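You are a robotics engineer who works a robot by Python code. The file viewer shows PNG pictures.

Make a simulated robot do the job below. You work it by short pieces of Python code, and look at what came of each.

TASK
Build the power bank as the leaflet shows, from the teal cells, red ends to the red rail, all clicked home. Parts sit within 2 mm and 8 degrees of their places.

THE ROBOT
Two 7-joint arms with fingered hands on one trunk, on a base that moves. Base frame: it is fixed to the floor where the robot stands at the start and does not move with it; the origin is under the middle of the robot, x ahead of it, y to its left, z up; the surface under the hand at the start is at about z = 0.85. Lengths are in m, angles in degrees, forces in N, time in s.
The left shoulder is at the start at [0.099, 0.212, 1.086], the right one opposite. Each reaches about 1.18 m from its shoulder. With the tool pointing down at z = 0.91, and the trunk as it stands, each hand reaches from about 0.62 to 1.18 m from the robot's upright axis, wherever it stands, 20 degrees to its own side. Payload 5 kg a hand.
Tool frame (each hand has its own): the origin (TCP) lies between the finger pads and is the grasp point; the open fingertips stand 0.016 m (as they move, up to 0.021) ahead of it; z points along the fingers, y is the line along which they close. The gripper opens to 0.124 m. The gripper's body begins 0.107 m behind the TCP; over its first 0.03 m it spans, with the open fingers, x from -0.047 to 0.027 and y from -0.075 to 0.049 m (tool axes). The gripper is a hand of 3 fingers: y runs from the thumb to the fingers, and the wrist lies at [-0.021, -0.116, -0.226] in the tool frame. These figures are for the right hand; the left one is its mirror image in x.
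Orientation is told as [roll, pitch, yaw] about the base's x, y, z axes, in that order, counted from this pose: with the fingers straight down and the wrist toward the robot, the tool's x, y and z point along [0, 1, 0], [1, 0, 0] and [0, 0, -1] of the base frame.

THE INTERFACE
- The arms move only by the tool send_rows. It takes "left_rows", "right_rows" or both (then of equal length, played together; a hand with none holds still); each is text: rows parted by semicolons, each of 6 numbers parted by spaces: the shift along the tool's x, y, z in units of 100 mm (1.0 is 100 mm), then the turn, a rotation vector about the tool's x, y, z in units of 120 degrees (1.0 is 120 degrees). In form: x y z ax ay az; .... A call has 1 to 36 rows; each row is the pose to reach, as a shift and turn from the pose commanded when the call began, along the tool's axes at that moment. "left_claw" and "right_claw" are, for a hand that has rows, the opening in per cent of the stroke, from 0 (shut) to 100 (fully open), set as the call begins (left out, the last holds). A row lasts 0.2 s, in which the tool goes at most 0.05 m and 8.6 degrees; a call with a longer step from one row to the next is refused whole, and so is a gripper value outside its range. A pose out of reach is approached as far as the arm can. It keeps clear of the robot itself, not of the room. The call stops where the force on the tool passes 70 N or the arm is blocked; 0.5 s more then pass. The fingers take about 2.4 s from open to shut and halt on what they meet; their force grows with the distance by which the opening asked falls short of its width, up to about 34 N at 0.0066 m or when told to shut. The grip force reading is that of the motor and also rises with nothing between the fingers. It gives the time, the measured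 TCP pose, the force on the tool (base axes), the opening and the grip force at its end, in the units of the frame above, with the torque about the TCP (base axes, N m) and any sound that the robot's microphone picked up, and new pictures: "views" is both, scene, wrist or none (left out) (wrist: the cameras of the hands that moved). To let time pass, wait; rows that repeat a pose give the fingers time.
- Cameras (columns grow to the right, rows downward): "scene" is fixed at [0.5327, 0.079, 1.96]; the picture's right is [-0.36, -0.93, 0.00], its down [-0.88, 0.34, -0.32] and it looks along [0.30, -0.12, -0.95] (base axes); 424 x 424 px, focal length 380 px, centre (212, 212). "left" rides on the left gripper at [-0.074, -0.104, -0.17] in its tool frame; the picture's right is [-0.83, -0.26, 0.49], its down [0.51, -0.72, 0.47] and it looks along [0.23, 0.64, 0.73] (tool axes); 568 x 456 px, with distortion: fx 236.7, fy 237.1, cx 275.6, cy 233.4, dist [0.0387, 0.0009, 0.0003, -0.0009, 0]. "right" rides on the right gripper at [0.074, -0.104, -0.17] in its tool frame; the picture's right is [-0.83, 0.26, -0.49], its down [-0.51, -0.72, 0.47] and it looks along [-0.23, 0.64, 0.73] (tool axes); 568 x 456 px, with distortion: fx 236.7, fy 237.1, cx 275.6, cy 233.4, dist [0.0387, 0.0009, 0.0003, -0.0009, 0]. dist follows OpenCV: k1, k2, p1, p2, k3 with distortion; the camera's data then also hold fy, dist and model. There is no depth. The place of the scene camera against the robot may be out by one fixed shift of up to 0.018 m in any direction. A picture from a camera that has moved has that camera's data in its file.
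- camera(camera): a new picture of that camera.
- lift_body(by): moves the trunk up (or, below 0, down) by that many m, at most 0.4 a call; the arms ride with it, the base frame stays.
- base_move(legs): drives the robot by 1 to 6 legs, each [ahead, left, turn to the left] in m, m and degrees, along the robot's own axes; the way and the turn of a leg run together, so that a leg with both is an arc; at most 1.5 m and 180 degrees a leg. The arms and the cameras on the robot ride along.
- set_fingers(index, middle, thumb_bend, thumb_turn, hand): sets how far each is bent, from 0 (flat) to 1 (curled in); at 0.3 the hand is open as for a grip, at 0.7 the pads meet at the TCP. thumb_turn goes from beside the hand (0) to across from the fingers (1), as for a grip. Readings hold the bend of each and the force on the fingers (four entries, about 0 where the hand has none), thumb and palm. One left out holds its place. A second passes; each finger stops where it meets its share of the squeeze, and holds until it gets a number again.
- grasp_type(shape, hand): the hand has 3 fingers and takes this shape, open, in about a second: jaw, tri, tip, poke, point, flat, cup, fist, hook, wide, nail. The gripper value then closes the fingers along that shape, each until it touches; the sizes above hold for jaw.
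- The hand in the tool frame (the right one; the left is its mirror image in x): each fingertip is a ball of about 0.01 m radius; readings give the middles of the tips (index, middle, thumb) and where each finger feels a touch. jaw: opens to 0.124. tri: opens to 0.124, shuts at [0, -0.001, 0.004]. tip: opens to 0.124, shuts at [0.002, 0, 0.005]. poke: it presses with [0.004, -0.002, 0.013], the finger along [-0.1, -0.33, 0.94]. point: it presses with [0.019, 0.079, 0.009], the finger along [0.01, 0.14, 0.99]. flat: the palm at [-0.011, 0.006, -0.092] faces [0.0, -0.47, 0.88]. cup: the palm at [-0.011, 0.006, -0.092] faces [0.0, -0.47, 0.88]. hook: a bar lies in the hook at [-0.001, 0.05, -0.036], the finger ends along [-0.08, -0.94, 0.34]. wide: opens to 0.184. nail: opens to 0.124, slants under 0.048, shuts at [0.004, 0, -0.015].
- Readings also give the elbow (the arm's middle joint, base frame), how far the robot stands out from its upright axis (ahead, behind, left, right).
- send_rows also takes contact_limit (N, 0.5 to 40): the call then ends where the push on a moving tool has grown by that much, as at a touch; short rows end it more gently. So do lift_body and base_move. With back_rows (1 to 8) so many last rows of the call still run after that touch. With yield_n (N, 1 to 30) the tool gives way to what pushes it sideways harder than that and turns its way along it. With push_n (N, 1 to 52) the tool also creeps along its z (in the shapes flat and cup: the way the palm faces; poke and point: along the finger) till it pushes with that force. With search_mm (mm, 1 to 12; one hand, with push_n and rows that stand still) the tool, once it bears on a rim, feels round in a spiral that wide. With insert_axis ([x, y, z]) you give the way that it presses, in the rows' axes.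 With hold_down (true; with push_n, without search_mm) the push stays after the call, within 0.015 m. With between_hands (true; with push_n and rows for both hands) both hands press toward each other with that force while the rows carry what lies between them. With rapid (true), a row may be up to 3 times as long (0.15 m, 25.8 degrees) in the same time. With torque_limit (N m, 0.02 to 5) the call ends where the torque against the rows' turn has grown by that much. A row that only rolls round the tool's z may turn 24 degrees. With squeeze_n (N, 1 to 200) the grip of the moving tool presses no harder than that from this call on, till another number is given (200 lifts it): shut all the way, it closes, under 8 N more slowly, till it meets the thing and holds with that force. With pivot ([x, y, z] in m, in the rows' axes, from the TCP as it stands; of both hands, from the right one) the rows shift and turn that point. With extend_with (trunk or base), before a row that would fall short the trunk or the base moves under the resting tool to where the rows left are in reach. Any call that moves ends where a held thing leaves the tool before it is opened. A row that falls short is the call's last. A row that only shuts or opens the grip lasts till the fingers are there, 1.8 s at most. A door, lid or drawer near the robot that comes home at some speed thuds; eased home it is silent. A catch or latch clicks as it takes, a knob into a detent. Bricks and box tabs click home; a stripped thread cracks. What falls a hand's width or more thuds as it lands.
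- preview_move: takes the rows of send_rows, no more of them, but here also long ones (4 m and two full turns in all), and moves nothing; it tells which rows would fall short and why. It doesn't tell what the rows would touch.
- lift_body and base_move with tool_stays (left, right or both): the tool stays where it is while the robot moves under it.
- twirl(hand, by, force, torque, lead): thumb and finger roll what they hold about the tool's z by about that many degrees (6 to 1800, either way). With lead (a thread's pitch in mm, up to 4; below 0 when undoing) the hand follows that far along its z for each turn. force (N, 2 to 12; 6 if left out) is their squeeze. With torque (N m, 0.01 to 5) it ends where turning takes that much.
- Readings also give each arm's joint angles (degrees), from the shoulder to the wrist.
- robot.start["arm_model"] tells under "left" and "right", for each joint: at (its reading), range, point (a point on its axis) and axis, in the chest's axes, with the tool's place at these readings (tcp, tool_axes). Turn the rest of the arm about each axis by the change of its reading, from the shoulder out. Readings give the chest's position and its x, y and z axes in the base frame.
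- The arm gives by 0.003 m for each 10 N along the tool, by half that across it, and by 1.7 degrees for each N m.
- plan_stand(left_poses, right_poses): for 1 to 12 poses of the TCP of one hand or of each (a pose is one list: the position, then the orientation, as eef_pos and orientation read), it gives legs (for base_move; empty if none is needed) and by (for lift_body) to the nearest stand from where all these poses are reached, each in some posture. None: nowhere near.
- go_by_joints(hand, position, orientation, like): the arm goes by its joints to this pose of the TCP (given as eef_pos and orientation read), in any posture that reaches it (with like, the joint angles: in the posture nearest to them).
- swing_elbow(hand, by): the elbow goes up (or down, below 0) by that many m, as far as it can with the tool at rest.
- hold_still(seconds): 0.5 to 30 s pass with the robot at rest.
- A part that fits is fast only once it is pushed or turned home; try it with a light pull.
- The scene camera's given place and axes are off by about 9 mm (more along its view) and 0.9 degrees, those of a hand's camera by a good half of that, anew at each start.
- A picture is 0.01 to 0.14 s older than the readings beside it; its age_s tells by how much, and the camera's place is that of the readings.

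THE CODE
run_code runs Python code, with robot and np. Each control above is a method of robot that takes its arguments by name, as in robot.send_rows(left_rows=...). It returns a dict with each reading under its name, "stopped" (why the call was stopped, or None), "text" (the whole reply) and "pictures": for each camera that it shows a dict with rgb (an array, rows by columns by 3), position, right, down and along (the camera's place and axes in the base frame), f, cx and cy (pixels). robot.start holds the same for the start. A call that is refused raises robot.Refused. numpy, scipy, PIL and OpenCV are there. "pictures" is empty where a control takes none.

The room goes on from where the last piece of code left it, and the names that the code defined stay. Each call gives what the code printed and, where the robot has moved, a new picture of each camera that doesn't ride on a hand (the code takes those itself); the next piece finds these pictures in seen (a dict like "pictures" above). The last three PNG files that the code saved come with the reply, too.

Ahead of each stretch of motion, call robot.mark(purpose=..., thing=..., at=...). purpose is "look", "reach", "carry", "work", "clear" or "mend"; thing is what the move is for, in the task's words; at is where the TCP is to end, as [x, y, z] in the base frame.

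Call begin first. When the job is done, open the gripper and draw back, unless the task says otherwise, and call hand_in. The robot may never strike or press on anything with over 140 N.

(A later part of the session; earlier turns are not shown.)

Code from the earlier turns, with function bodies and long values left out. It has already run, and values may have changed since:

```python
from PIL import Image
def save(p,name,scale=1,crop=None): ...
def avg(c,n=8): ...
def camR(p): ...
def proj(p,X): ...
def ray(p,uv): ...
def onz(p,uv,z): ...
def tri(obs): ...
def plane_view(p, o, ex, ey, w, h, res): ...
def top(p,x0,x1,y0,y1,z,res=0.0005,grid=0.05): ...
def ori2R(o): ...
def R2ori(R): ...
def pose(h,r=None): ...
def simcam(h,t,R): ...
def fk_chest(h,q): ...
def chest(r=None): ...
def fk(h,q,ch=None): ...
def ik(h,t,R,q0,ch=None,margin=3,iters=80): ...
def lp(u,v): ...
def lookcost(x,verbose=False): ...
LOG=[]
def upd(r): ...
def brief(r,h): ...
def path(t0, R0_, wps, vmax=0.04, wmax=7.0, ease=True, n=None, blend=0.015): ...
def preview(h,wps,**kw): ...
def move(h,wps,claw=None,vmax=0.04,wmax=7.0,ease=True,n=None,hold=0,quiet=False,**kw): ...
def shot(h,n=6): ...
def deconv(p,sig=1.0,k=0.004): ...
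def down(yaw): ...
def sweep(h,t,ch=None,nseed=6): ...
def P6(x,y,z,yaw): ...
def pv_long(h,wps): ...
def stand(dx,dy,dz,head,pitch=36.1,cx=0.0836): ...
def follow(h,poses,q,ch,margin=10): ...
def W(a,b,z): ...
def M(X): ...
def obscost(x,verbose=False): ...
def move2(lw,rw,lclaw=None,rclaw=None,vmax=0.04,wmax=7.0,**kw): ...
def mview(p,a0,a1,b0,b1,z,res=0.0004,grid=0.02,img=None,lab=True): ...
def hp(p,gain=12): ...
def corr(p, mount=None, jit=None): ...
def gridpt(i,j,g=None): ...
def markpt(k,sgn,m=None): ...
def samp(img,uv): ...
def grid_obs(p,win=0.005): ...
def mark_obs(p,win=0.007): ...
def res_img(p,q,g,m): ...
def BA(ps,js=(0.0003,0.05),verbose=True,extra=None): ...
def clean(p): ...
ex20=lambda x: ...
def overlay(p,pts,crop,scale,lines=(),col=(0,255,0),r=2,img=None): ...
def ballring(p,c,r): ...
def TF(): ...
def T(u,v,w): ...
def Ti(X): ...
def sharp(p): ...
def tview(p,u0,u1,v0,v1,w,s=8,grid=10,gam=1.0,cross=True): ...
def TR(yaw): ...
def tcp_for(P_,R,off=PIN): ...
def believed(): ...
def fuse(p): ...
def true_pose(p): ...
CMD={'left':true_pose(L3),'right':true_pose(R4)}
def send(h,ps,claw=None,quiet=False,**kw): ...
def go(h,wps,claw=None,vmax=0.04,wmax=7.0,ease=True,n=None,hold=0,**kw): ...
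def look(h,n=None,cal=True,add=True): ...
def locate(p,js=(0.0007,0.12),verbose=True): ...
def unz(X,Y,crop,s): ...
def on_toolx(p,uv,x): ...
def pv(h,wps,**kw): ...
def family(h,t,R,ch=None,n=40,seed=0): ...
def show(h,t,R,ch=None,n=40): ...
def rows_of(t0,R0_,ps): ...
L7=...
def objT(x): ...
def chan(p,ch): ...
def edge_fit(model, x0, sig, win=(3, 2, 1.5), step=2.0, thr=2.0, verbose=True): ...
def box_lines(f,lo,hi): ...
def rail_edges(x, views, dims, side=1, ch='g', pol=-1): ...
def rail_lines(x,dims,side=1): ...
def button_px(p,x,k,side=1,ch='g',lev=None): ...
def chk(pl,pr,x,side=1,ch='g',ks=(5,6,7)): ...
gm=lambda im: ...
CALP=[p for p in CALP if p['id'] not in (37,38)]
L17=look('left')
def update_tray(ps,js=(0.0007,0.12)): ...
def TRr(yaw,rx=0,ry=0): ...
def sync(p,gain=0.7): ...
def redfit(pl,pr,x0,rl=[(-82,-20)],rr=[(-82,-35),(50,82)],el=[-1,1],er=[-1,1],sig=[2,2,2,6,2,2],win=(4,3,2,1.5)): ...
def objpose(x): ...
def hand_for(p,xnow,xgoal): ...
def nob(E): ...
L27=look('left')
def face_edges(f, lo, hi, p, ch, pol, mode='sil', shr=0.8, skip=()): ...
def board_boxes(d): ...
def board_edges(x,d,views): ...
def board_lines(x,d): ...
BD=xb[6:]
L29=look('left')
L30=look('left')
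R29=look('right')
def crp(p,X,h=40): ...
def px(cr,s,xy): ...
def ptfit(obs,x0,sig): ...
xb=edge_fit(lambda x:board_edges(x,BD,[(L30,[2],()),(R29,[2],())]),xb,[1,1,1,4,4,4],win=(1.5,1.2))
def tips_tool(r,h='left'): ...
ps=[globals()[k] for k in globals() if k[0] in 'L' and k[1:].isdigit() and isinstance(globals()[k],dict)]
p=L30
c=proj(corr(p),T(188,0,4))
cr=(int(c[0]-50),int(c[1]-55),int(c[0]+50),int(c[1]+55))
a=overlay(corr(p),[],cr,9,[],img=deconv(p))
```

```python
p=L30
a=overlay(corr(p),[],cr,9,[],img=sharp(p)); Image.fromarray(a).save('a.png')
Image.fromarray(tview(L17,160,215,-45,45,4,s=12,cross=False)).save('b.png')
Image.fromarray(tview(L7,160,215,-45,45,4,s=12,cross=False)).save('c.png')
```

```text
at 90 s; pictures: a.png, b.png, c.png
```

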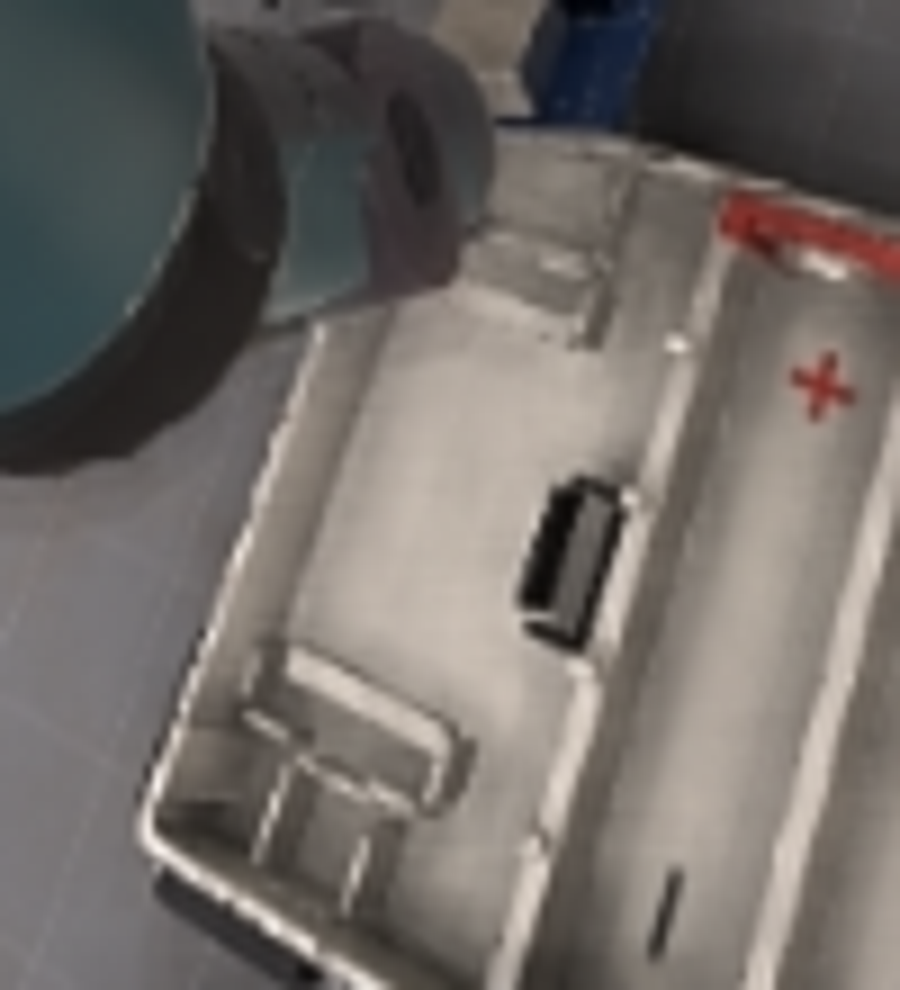

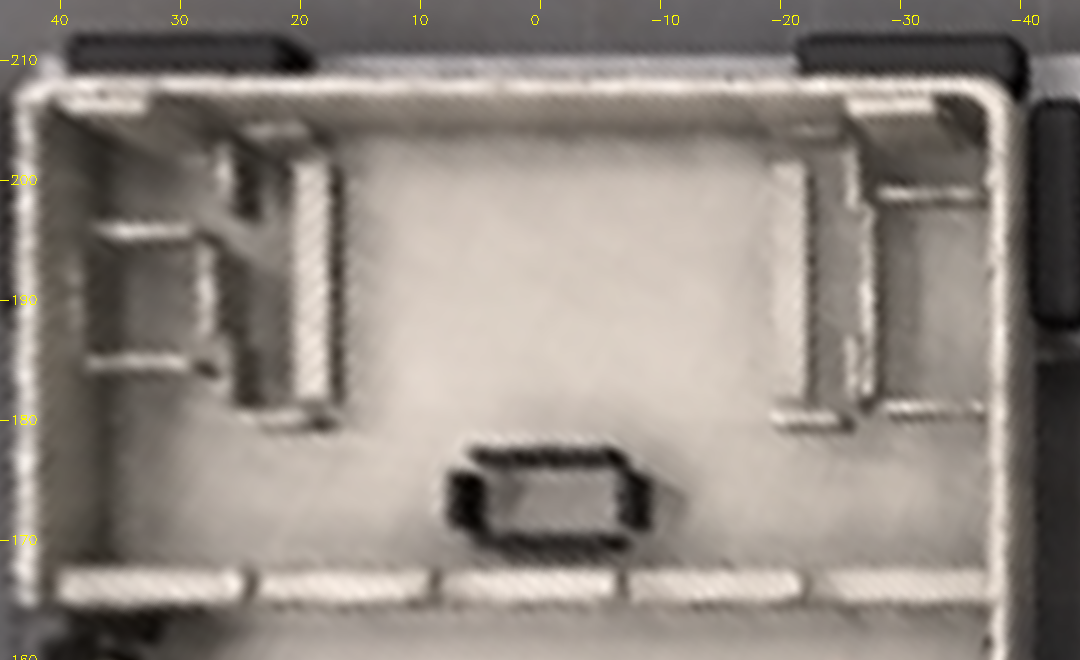

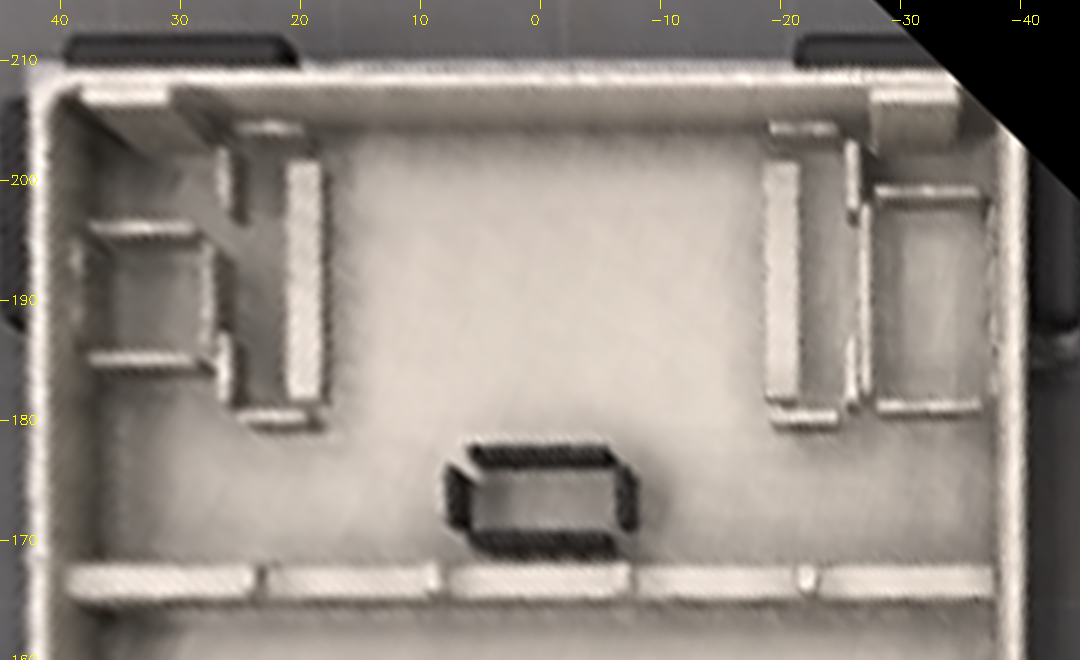

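```python
sync(L30,1.0)
TIPM=np.array([0.4,1.1,4.9])/1000
fb=objT(xb)
Pm=fb((0,0,3.0)); Rg=TR(15.9); tg=Pm-Rg@TIPM
print(np.round(Ti(Pm),2),np.round(Ti(tg),2))
robot.mark(purpose='mend',thing='board',at=list(map(float,tg)))
up=np.array([0,0,1.])
wps=[(tg+up*0.034,Rg),(tg+up*0.012,Rg,0.008)]
r=go('left',wps,claw=27,squeeze_n=8,wmax=8)
L31=look('left'); R30=look('right')
save(L31,'a.png',2)
cL=crp(L31,Pm,45); cR=crp(R30,Pm,45)
a=overlay(corr(L31),[],cL,7,board_lines(xb,BD),img=gm(sharp(L31))); b=overlay(corr(R30),[],cR,7,board_lines(xb,BD),img=gm(sharp(R30)))
Image.fromarray(np.hstack([a,b])).save('b.png')
print(r['left_fingertips'])
```

```text
[193.17 -59.57   7.09] [192.23 -60.26  11.99]
t 92.7 stop: None | left T [189.8 -61.4  24.1] z 0.8917 [-0.2, -0.2, 5.8] F [-0.1, -0.3, -0.6] open 0.0311 g 0.0 [0.1, 0.1, 0.0, 0.1, 0.1, 0.1]
pic 71 left 32 0 med 0.07 jit [0.94 0.01 0.38] [ 0.08 -0.01  0.12] sd [0.09 0.07 0.1 ] | T [191.56 -60.73  24.55] [-0.16 -0.17  5.97] | true-cmd [-0.66 -0.47  0.57] [-0.14 -0.19  0.4 ]
pic 72 right 51 0 med 0.11 jit [-0.36 -0.63 -0.  ] [-0.02 -0.09 -0.02] sd [0.18 0.1  0.27] | T [  80.53 -276.36   89.49] [ 6.61 24.68 22.28] | true-cmd [-0.07 -0.56  0.11] [ 0.03 -0.06  0.03]
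[[-0.0017, 0.0266, 0.0047], [0.0133, -0.0029, -0.0569], [-0.0001, -0.028, 0.0041]]
at 93 s; pictures: scene, a.png, b.png
```

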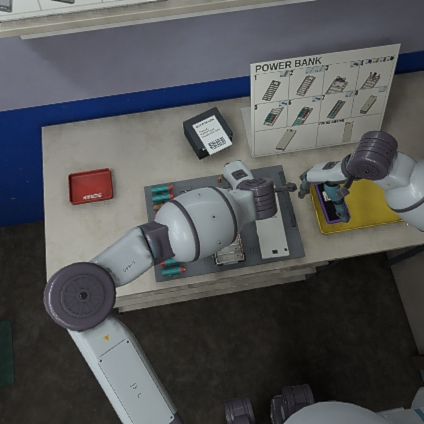

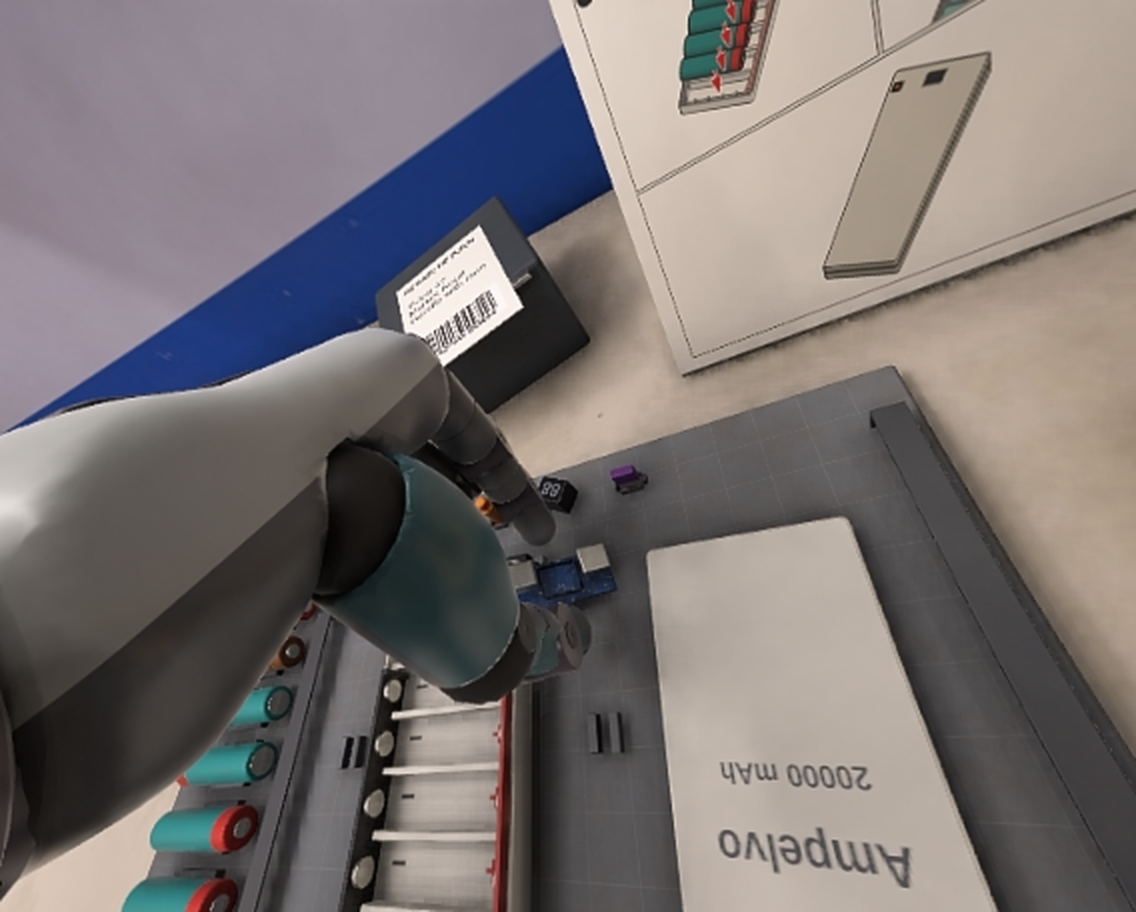

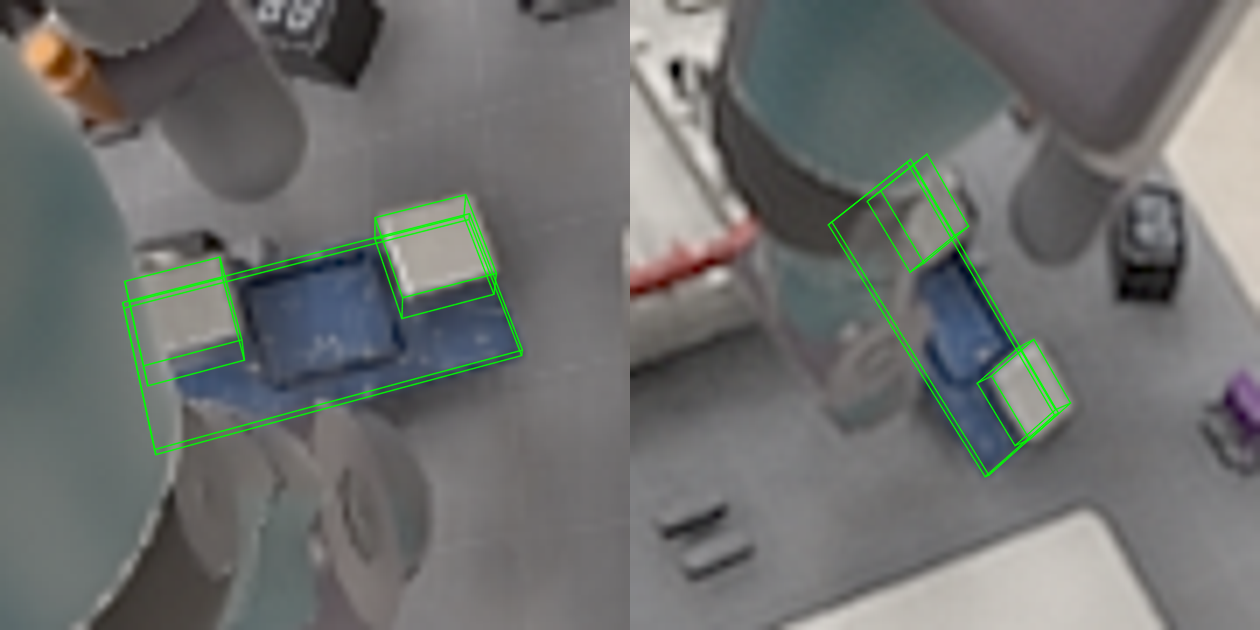

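```python
xb=edge_fit(lambda x:board_edges(x,BD,[(L30,[2],()),(R29,[2],()),(L31,[1,2],())]),xb,[1,1,1,4,4,4],win=(2,1.5,1.2))
def balls(p,h='left'):
    t,R=true_pose(p); return t+(np.array(p['tips'])+np.array([0.7,1.5,0.7])/1000)@R.T
print(np.round(Ti(balls(L31)),1))
a=overlay(corr(L31),balls(L31)[[0,2]],cL,7,board_lines(xb,BD),img=gm(sharp(L31))); b=overlay(corr(R30),balls(L31)[[0,2]],cR,7,board_lines(xb,BD),img=gm(sharp(R30)))
Image.fromarray(np.hstack([a,b])).save('b.png')
```

```text
x [193.37 -58.15   4.3   28.69  -0.91  14.31] 
sd [0.08 0.05 0.12 0.26 0.44 0.27]
69:4/0.11 69:6/0.05 69:18/-0.08 69:2/-0.52 69:4/-0.20 69:4/-0.14 69:3/0.32 69:3/-0.14 70:3/0.22 70:7/-0.01 70:21/-0.54 70:3/0.74 70:3/-0.20 70:3/-0.46 70:4/-0.37 70:4/0.14 71:5/0.03 - 71:19/-0.04 71:12/-0.23 71:5/0.04 - 71:6/0.22 71:3/0.22 71:5/-0.24 71:5/0.10 71:5/0.09 71:5/0.04
[[218.8 -53.8  19.2]
 [186.1 -47.6  80.7]
 [166.  -67.6  19.7]]
at 93 s; pictures: b.png
```

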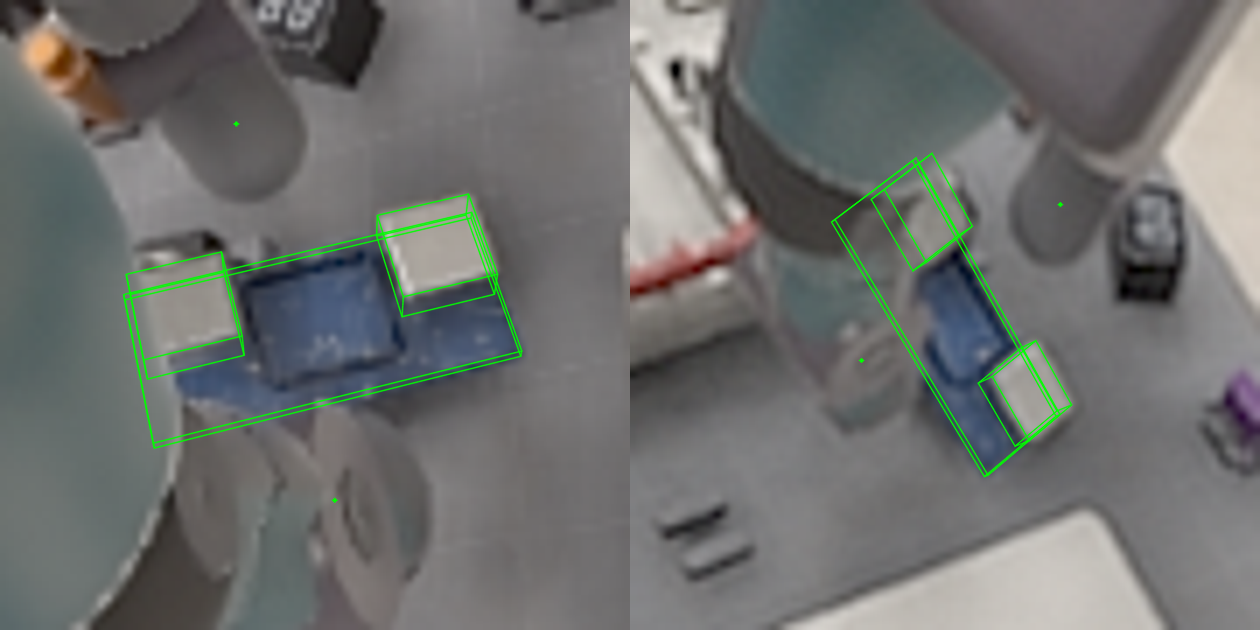

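```python
fb=objT(xb); Pm=fb((0,0,2.8))
B=balls(L31); d=Pm-(B[0]+B[2])/2; print(np.round(d*1000,2))
t0,R0_=CMD['left']
r=go('left',[(t0+d*[1,1,0.2],R0_,0.003),(t0+d,R0_,0.003)],contact_limit=2.5)
L32=look('left'); B=balls(L32); print(np.round(Ti(B),1), np.round(Ti(Pm),1))
```

```text
[  1.46   1.   -12.7 ]
t 94.4 stop: None | left T [192.5 -58.7   9.8] z 0.8774 [-0.2, -0.2, 5.8] F [-0.7, -0.6, 0.3] open 0.0311 g 0.1 [0.0, 0.0, 0.0, 0.0, 0.0, 0.1]
pic 73 left 28 0 med 0.10 jit [-0.02 -0.07  0.86] [0.04 0.04 0.15] sd [0.08 0.06 0.1 ] | T [192.97 -59.32  11.23] [-0.21 -0.19  5.95] | true-cmd [-0.51 -0.31 -0.05] [-0.19 -0.21  0.38]
[[220.2 -52.4   5.9]
 [187.5 -46.1  67.4]
 [167.4 -66.2   6.3]] [193.7 -59.5   6.8]
at 94 s; pictures: scene
```

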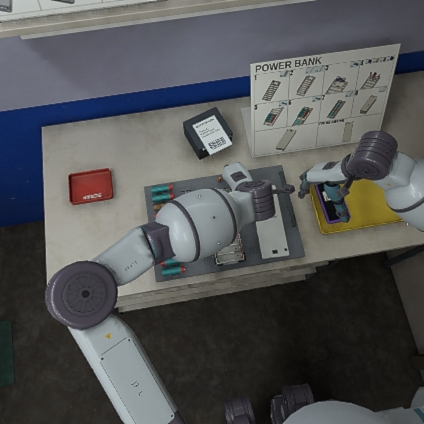

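```python
r=send('left',[CMD['left']],claw=0,squeeze_n=8)
print(r['left_fingertips'])
L33=look('left'); R31=look('right'); B=balls(L33); print(np.round(Ti(B),1))
xb2=edge_fit(lambda x:board_edges(x,BD,[(L33,[1,2],()),(R31,[2],())]),xb,[1,1,1,4,4,4],win=(2,1.5,1.2))
cL=crp(L33,Pm,45)
a=overlay(corr(L33),B[[0,2]],cL,7,board_lines(xb2,BD),img=gm(sharp(L33))); b=overlay(corr(R31),B[[0,2]],cR,7,board_lines(xb2,BD),img=gm(sharp(R31)))
Image.fromarray(np.hstack([a,b])).save('b.png')
```

```text
t 95.5 stop: None | left T [192.6 -58.8  10. ] z 0.8776 [-0.2, -0.2, 5.8] F [0.6, -0.2, 0.7] open 0.0173 g 8.1 [5.6, 0.1, 0.0, 0.0, 5.2, 0.0]
   > left_mean force: [0.08, -0.31, 0.09]
   > left_touch: [[-0.0023, 0.0101, 0.0056], -, [0.0011, -0.0118, 0.0073]]
   > right_mean force: [-0.05, -0.18, 0.17]
[[-0.0027, 0.0171, 0.0053], [0.0134, -0.0044, -0.0599], [0.0006, -0.0211, 0.0027]]
pic 74 left 27 0 med 0.09 jit [ 0.07 -0.04  0.8 ] [ 0.02 -0.    0.09] sd [0.1  0.06 0.11] | T [193.17 -59.31  11.38] [-0.24 -0.24  5.89] | true-cmd [-0.31 -0.3   0.1 ] [-0.22 -0.26  0.32]
pic 75 right 52 0 med 0.08 jit [-0.25 -0.62 -0.05] [-0.01 -0.07 -0.01] sd [0.19 0.1  0.27] | T [  80.65 -276.22   89.38] [ 6.63 24.71 22.3 ] | true-cmd [ 0.05 -0.43  0.01] [ 0.03 -0.03  0.04]
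[[211.6 -56.    5.5]
 [186.1 -46.4  70.5]
 [174.  -63.5   7.9]]
x [191.86 -58.64   4.56  23.91  -3.56  10.3 ] 
sd [0.27 0.23 0.54 1.4  0.77 0.7 ]
74:5/-0.11 - 74:9/-0.25 74:6/-0.36 74:5/0.20 74:1/1.47 74:2/0.38 74:3/0.65 74:5/0.19 74:5/0.19 74:6/0.29 74:6/0.07 75:3/-0.14 - 75:7/-0.18 75:6/0.56 75:3/-0.20 75:3/-0.36 75:4/-0.18 75:4/-0.30
at 96 s; pictures: scene, b.png
```

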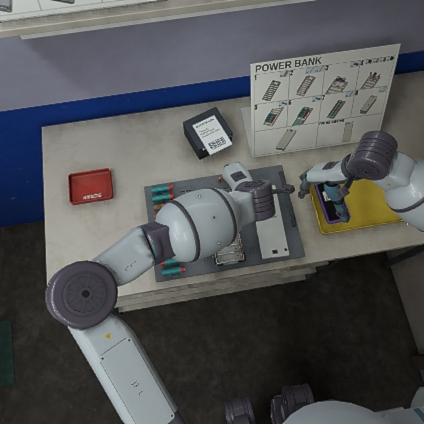

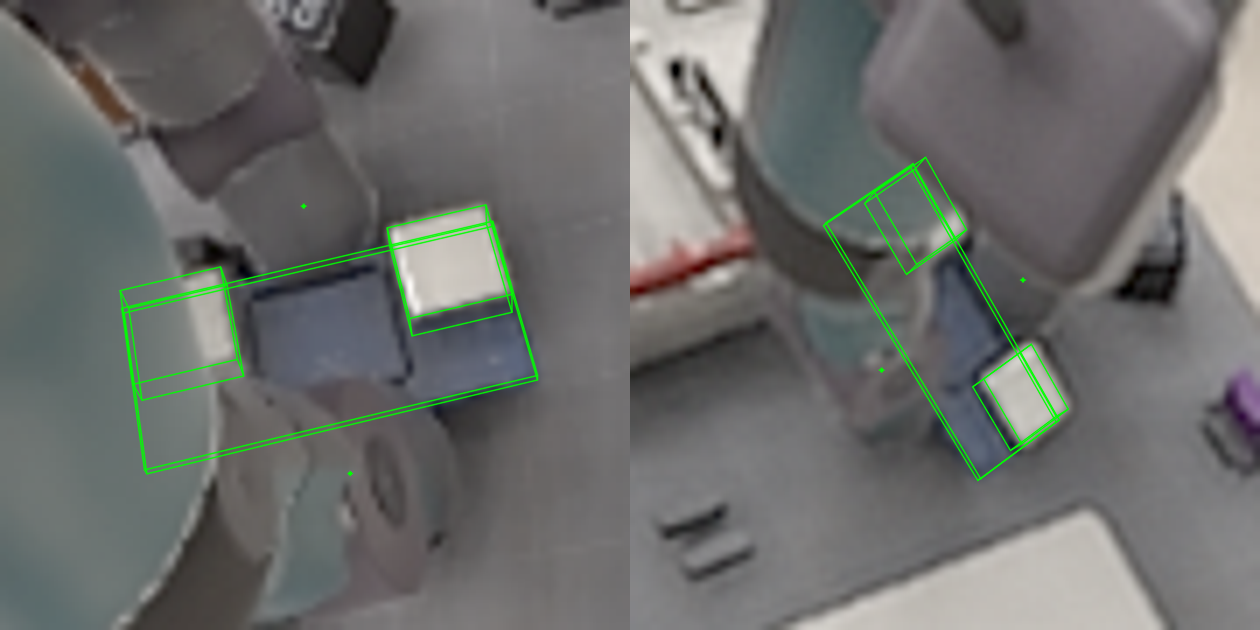

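```python
xgoal=np.array([192.0,-0.15,24,0,0,0.])
xb2[3]=25.5
tg,Rg=hand_for(L33,xb2,xgoal); print(np.round(Ti(tg),1),np.round(R2ori(Rg),1))
t0,R0_=CMD['left']
wps=[(t0+up*0.008,R0_,0.004),(t0+up*0.026,R0_,0.008),(tg+up*0.004,Rg,0.012),(tg,Rg,0.004)]
print(pv('left',wps,wmax=4))
robot.mark(purpose='carry',thing='board',at=list(map(float,tg)))
r=go('left',wps[:2],wmax=4)
print(r['left_fingertips'])
if abs(r['left_opening']-0.0173)<0.0015 and not r['stopped']:
    r=go('left',wps[2:],wmax=4)
    print(r['left_fingertips'])
L34=look('left'); R32=look('right'); B=balls(L34); print(np.round(Ti(B),1))
cL=crp(L34,T(*xgoal[:3]),45); cR=crp(R32,T(*xgoal[:3]),45)
a=overlay(corr(L34),B[[0,2]],cL,7,board_lines(xgoal,BD),img=gm(sharp(L34))); b=overlay(corr(R32),B[[0,2]],cR,7,board_lines(xgoal,BD),img=gm(sharp(R32)))
Image.fromarray(np.hstack([a,b])).save('b.png'); save(L34,'a.png',2)
```

```text
[193.6   2.   30.5] [-25.4   5.5  -6.4]
14 every row is in reach
True
t 97.2 stop: None | left T [191.8 -58.   37. ] z 0.9046 [-0.2, -0.2, 5.8] F [0.3, -0.1, 1.0] open 0.0142 g 8.0 [6.3, 0.1, 0.0, 0.0, 5.5, 0.0]
   > left_touch: [[-0.0017, 0.0086, 0.0058], -, [0.0005, -0.0108, 0.007]]
[[-0.003, 0.0164, 0.0048], [0.0136, -0.0029, -0.071], [-0.0003, -0.0191, 0.0029]]
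pic 76 left 35 0 med 0.07 jit [ 0.71 -1.28  0.68] [ 0.04 -0.05  0.06] sd [0.11 0.07 0.11] | T [192.86 -59.22  37.45] [-0.24 -0.24  5.89] | true-cmd [-0.62 -0.22  0.17] [-0.21 -0.26  0.31]
pic 77 right 55 0 med 0.11 jit [-0.32 -0.63 -0.17] [ 0.01 -0.1  -0.01] sd [0.19 0.1  0.27] | T [  80.59 -276.24   89.21] [ 6.64 24.67 22.29] | true-cmd [-0.01 -0.44 -0.16] [ 0.05 -0.06  0.04]
[[210.7 -56.5  32. ]
 [187.2 -45.7 107.7]
 [175.9 -63.8  33.8]]
at 97 s; pictures: scene, b.png, a.png
```

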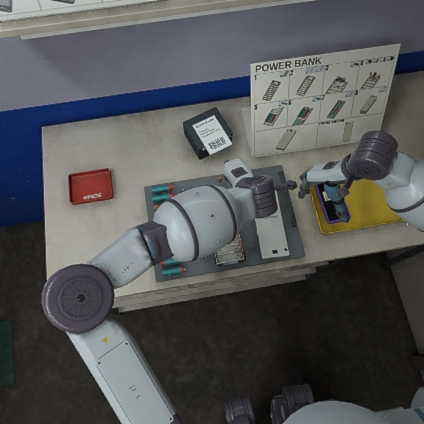

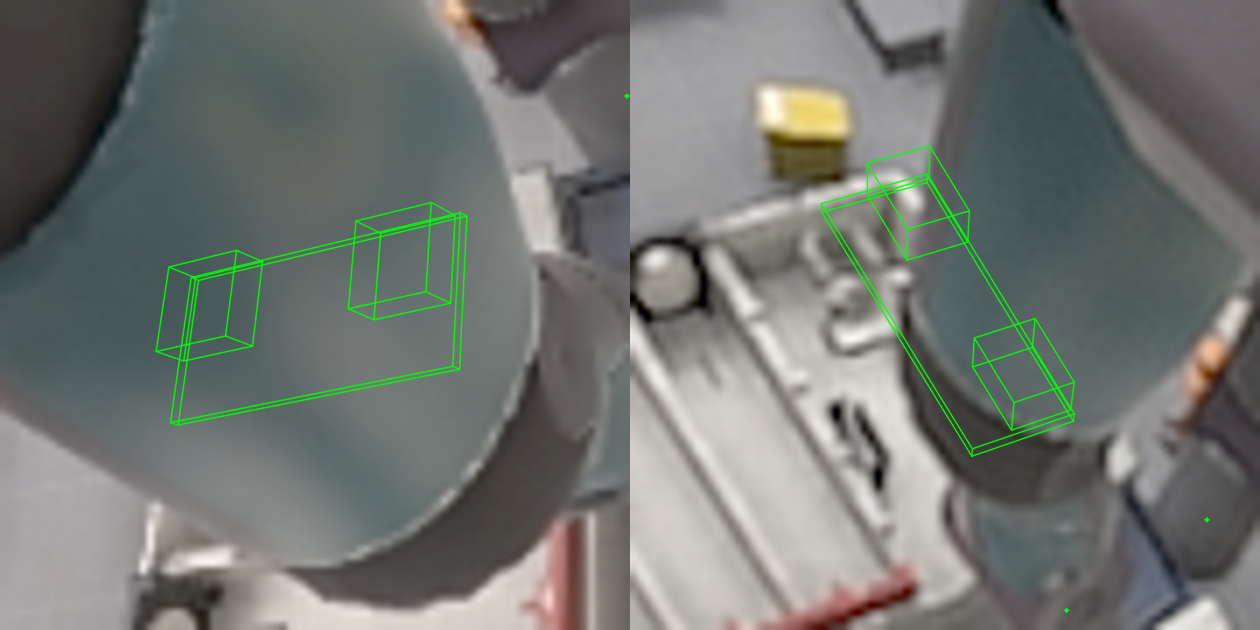

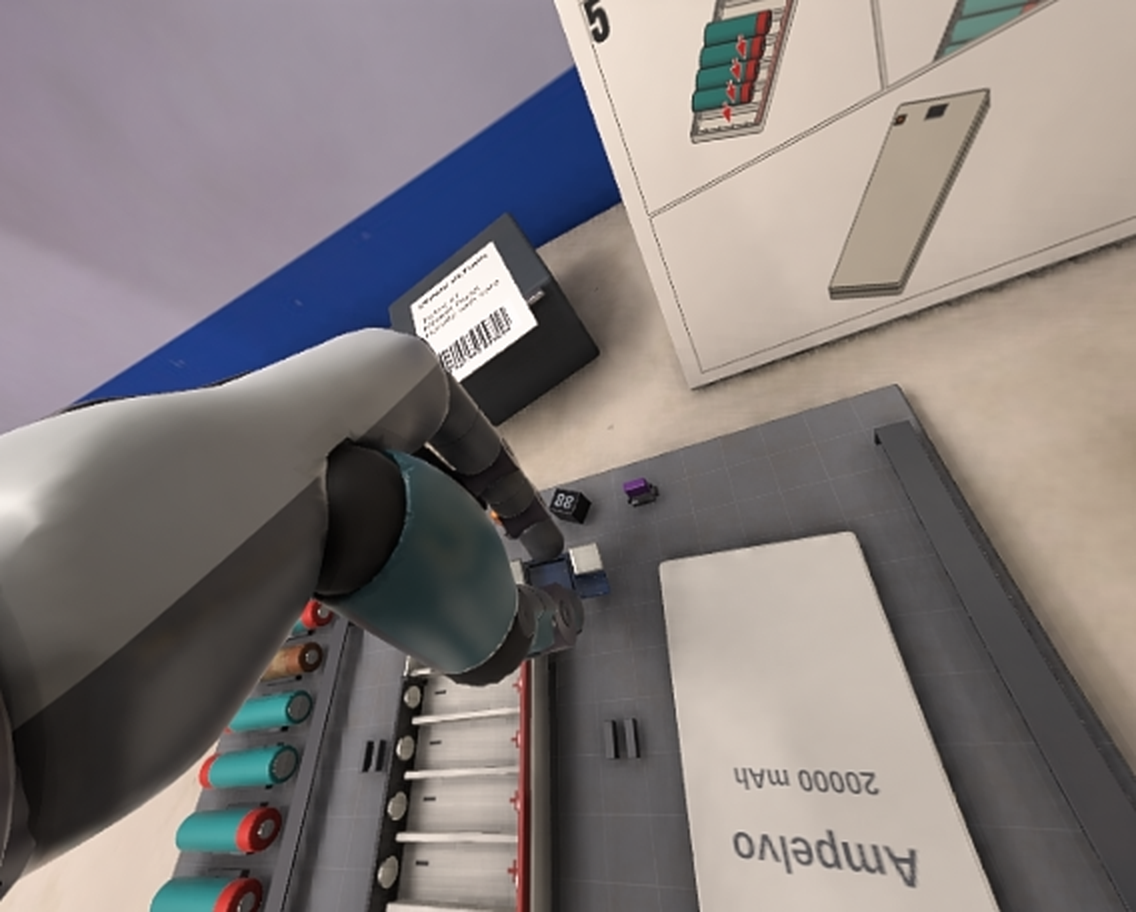

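```python
x1=xb2.copy(); x1[2]+=26
xb3=edge_fit(lambda x:board_edges(x,BD,[(L34,[1,2],()),(R32,[2],())]),x1,[1.5,1.5,1.5,4,4,4],win=(2.5,1.5,1.2))
cL=crp(L34,T(*x1[:3]),35); cR=crp(R32,T(*x1[:3]),35)
a=overlay(corr(L34),B[[0,2]],cL,9,board_lines(xb3,BD),img=gm(sharp(L34))); b=overlay(corr(R32),B[[0,2]],cR,9,board_lines(xb3,BD),img=gm(sharp(R32)))
a0=overlay(corr(L34),[],cL,9,[],img=gm(sharp(L34))); b0=overlay(corr(R32),[],cR,9,[],img=gm(sharp(R32)))
Image.fromarray(np.vstack([np.hstack([a,b]),np.hstack([a0,b0])])).save('b.png')
a_,A_=objpose(xb3); print(np.round((B[[0,2]]-a_)@A_*1000,1))
```

```text
x [190.42 -58.17  29.31  26.    -6.55   9.22] 
sd [0.3  0.24 0.58 1.41 0.93 0.7 ]
76:5/-0.13 - 76:8/-0.07 76:5/-0.84 76:5/0.17 76:4/-0.07 76:2/2.24 76:4/0.23 76:5/0.23 76:5/0.35 76:6/0.41 76:6/0.24 77:3/-0.06 - 77:6/-0.12 77:3/0.06 77:3/0.07 77:3/-0.18 77:5/-0.17 77:5/-0.09
[[ 20.5  -1.2   1. ]
 [-14.6  -0.2   7. ]]
at 97 s; pictures: b.png
```

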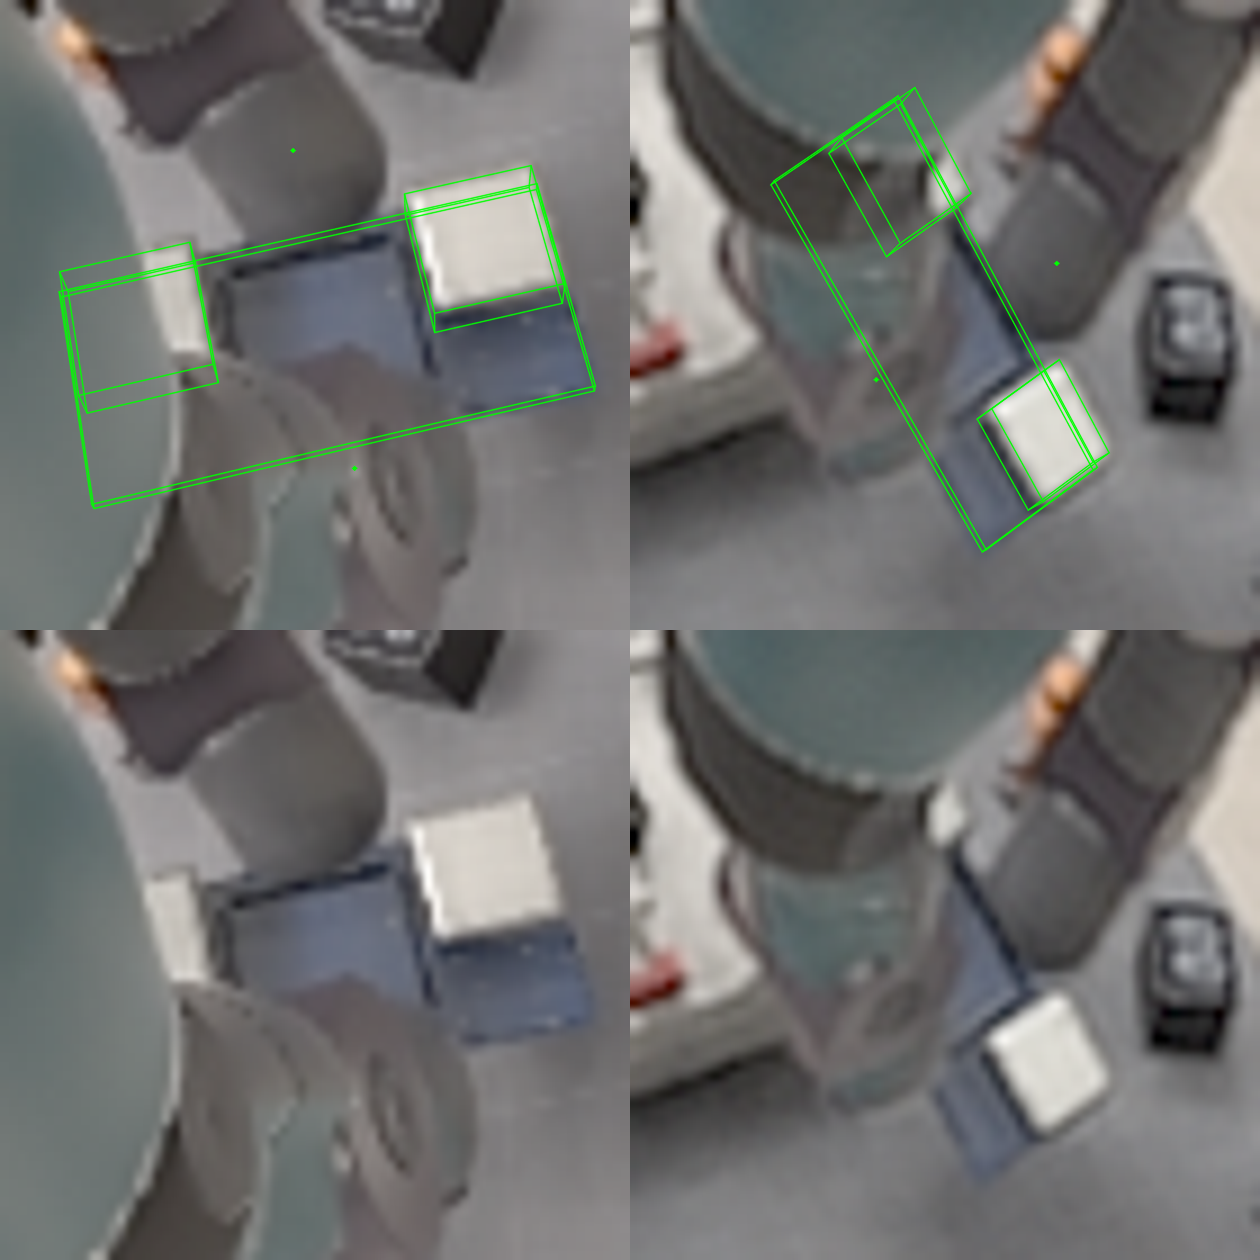

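```python
c=robot.camera(camera='left'); print([k for k in c.keys()]); print(c['text'][:600])
L35=look('left',add=False)
d=np.abs(L35['f32']-L34['f32']).mean(2)
x0_,y0_,x1_,y1_=cL; print(d[y0_:y1_,x0_:x1_].max(), d[y0_:y1_,x0_:x1_].mean())
a0=overlay(corr(L33),[],cL,9,[],img=gm(sharp(L33))); b0=overlay(corr(L35),[],cL,9,[],img=gm(sharp(L35)))
Image.fromarray(np.hstack([a0,b0])).save('b.png')
```

```text
['stopped', 'text', 'taken', 'pictures']
taken
pic 78 left 35 0 med 0.06 jit [ 0.71 -1.28  0.67] [ 0.04 -0.04  0.06] sd [0.11 0.07 0.11] | T [192.86 -59.22  37.44] [-0.24 -0.23  5.89] | true-cmd [-0.62 -0.21  0.16] [-0.21 -0.25  0.31]
4.9999948 1.6826122
at 97 s; pictures: b.png
```

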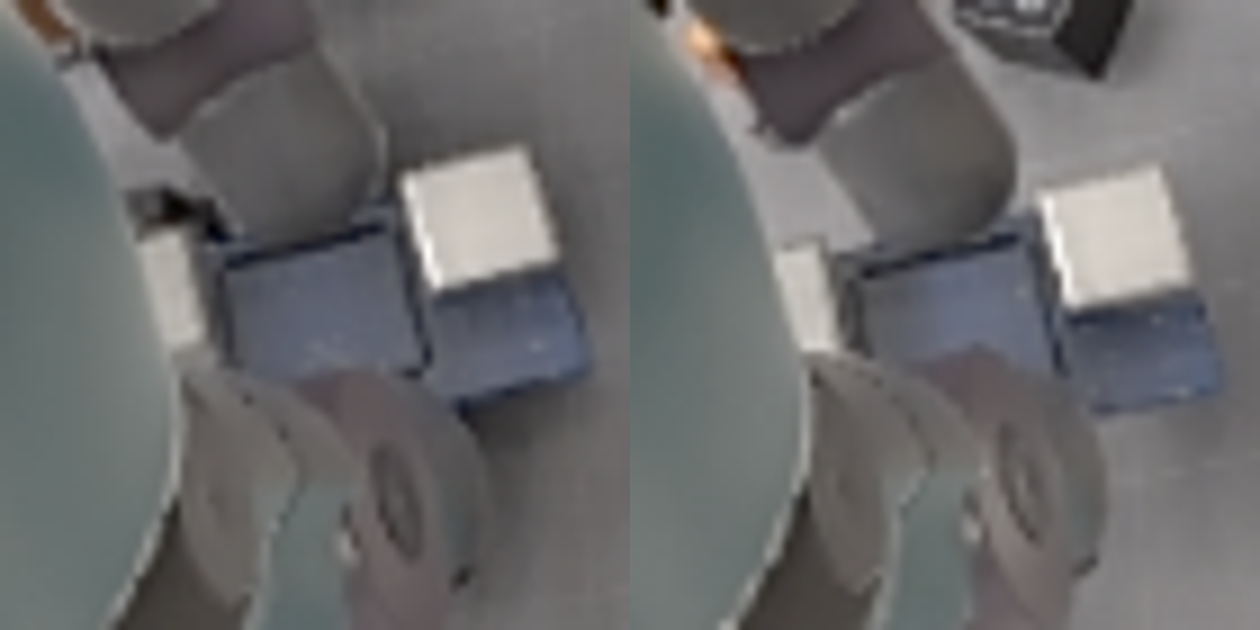

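```python
xnow=xb3.copy(); xnow[0]+=0.6
xgoal=np.array([192.0,-0.15,24,0,-3,0.])
tg,Rg=hand_for(L34,xnow,xgoal); print(np.round(Ti(tg),1),np.round(R2ori(Rg),1))
sync(L34,0.7)
t0,R0_=CMD['left']
wps=[(tg+up*0.005,Rg,0.014),(tg,Rg,0.005)]
robot.mark(purpose='carry',thing='board',at=list(map(float,tg)))
r=go('left',wps,wmax=6,squeeze_n=4)
print(r['left_fingertips'])
L35=look('left'); R33=look('right'); B=balls(L35); print(np.round(Ti(B),1))
cL=crp(L35,T(*xgoal[:3]),40); cR=crp(R33,T(*xgoal[:3]),40)
def quad(pl,pr,X,lines,h=40,s=8,pts=(),nm='b.png',g=True):
    cl=crp(pl,X,h); cr_=crp(pr,X,h); f=gm if g else (lambda a:a)
    row=lambda P_,L_:np.hstack([overlay(corr(pl),P_,cl,s,L_,img=f(sharp(pl))),overlay(corr(pr),P_,cr_,s,L_,img=f(sharp(pr)))])
    Image.fromarray(np.vstack([row(pts,lines),row([],[])])).save(nm)
quad(L35,R33,T(*xgoal[:3]),board_lines(xgoal,BD),pts=B[[0,2]]); save(L35,'a.png',2)
```

```text
[194.2   2.1  31.8] [-25.7   5.7  -6.8]
t 98.9 stop: None | left T [194.9   3.1  30.9] z 0.8985 [-26.0, 5.9, -6.9] F [0.1, 0.0, 0.0] open 0.0154 g 3.9 [3.2, 0.0, 0.0, 0.0, 2.7, 0.0]
   > left_touch: [[-0.0007, 0.009, 0.0069], -, [0.0008, -0.0115, 0.0077]]
[[-0.0016, 0.0167, 0.0057], [0.0122, -0.0038, -0.0675], [-0.0015, -0.0182, 0.0037]]
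pic 79 left 45 4 med 0.15 jit [-0.64 -0.14  0.76] [ 0.09 -0.02  0.11] sd [0.08 0.07 0.2 ] | T [194.48   3.19  31.61] [-25.91   5.83  -6.73] | true-cmd [ 0.32  1.08 -0.2 ] [-0.16  0.14  0.07]
pic 80 right 80 0 med 0.12 jit [-0.32 -0.64 -0.18] [ 0.02 -0.08 -0.01] sd [0.16 0.09 0.25] | T [  80.64 -276.47   89.2 ] [ 6.67 24.68 22.3 ] | true-cmd [ 0.04 -0.67 -0.18] [ 0.07 -0.04  0.03]
[[212.2   0.7  24.4]
 [195.2  44.1  86. ]
 [177.7  -0.5  29.7]]
at 99 s; pictures: scene, b.png, a.png
```

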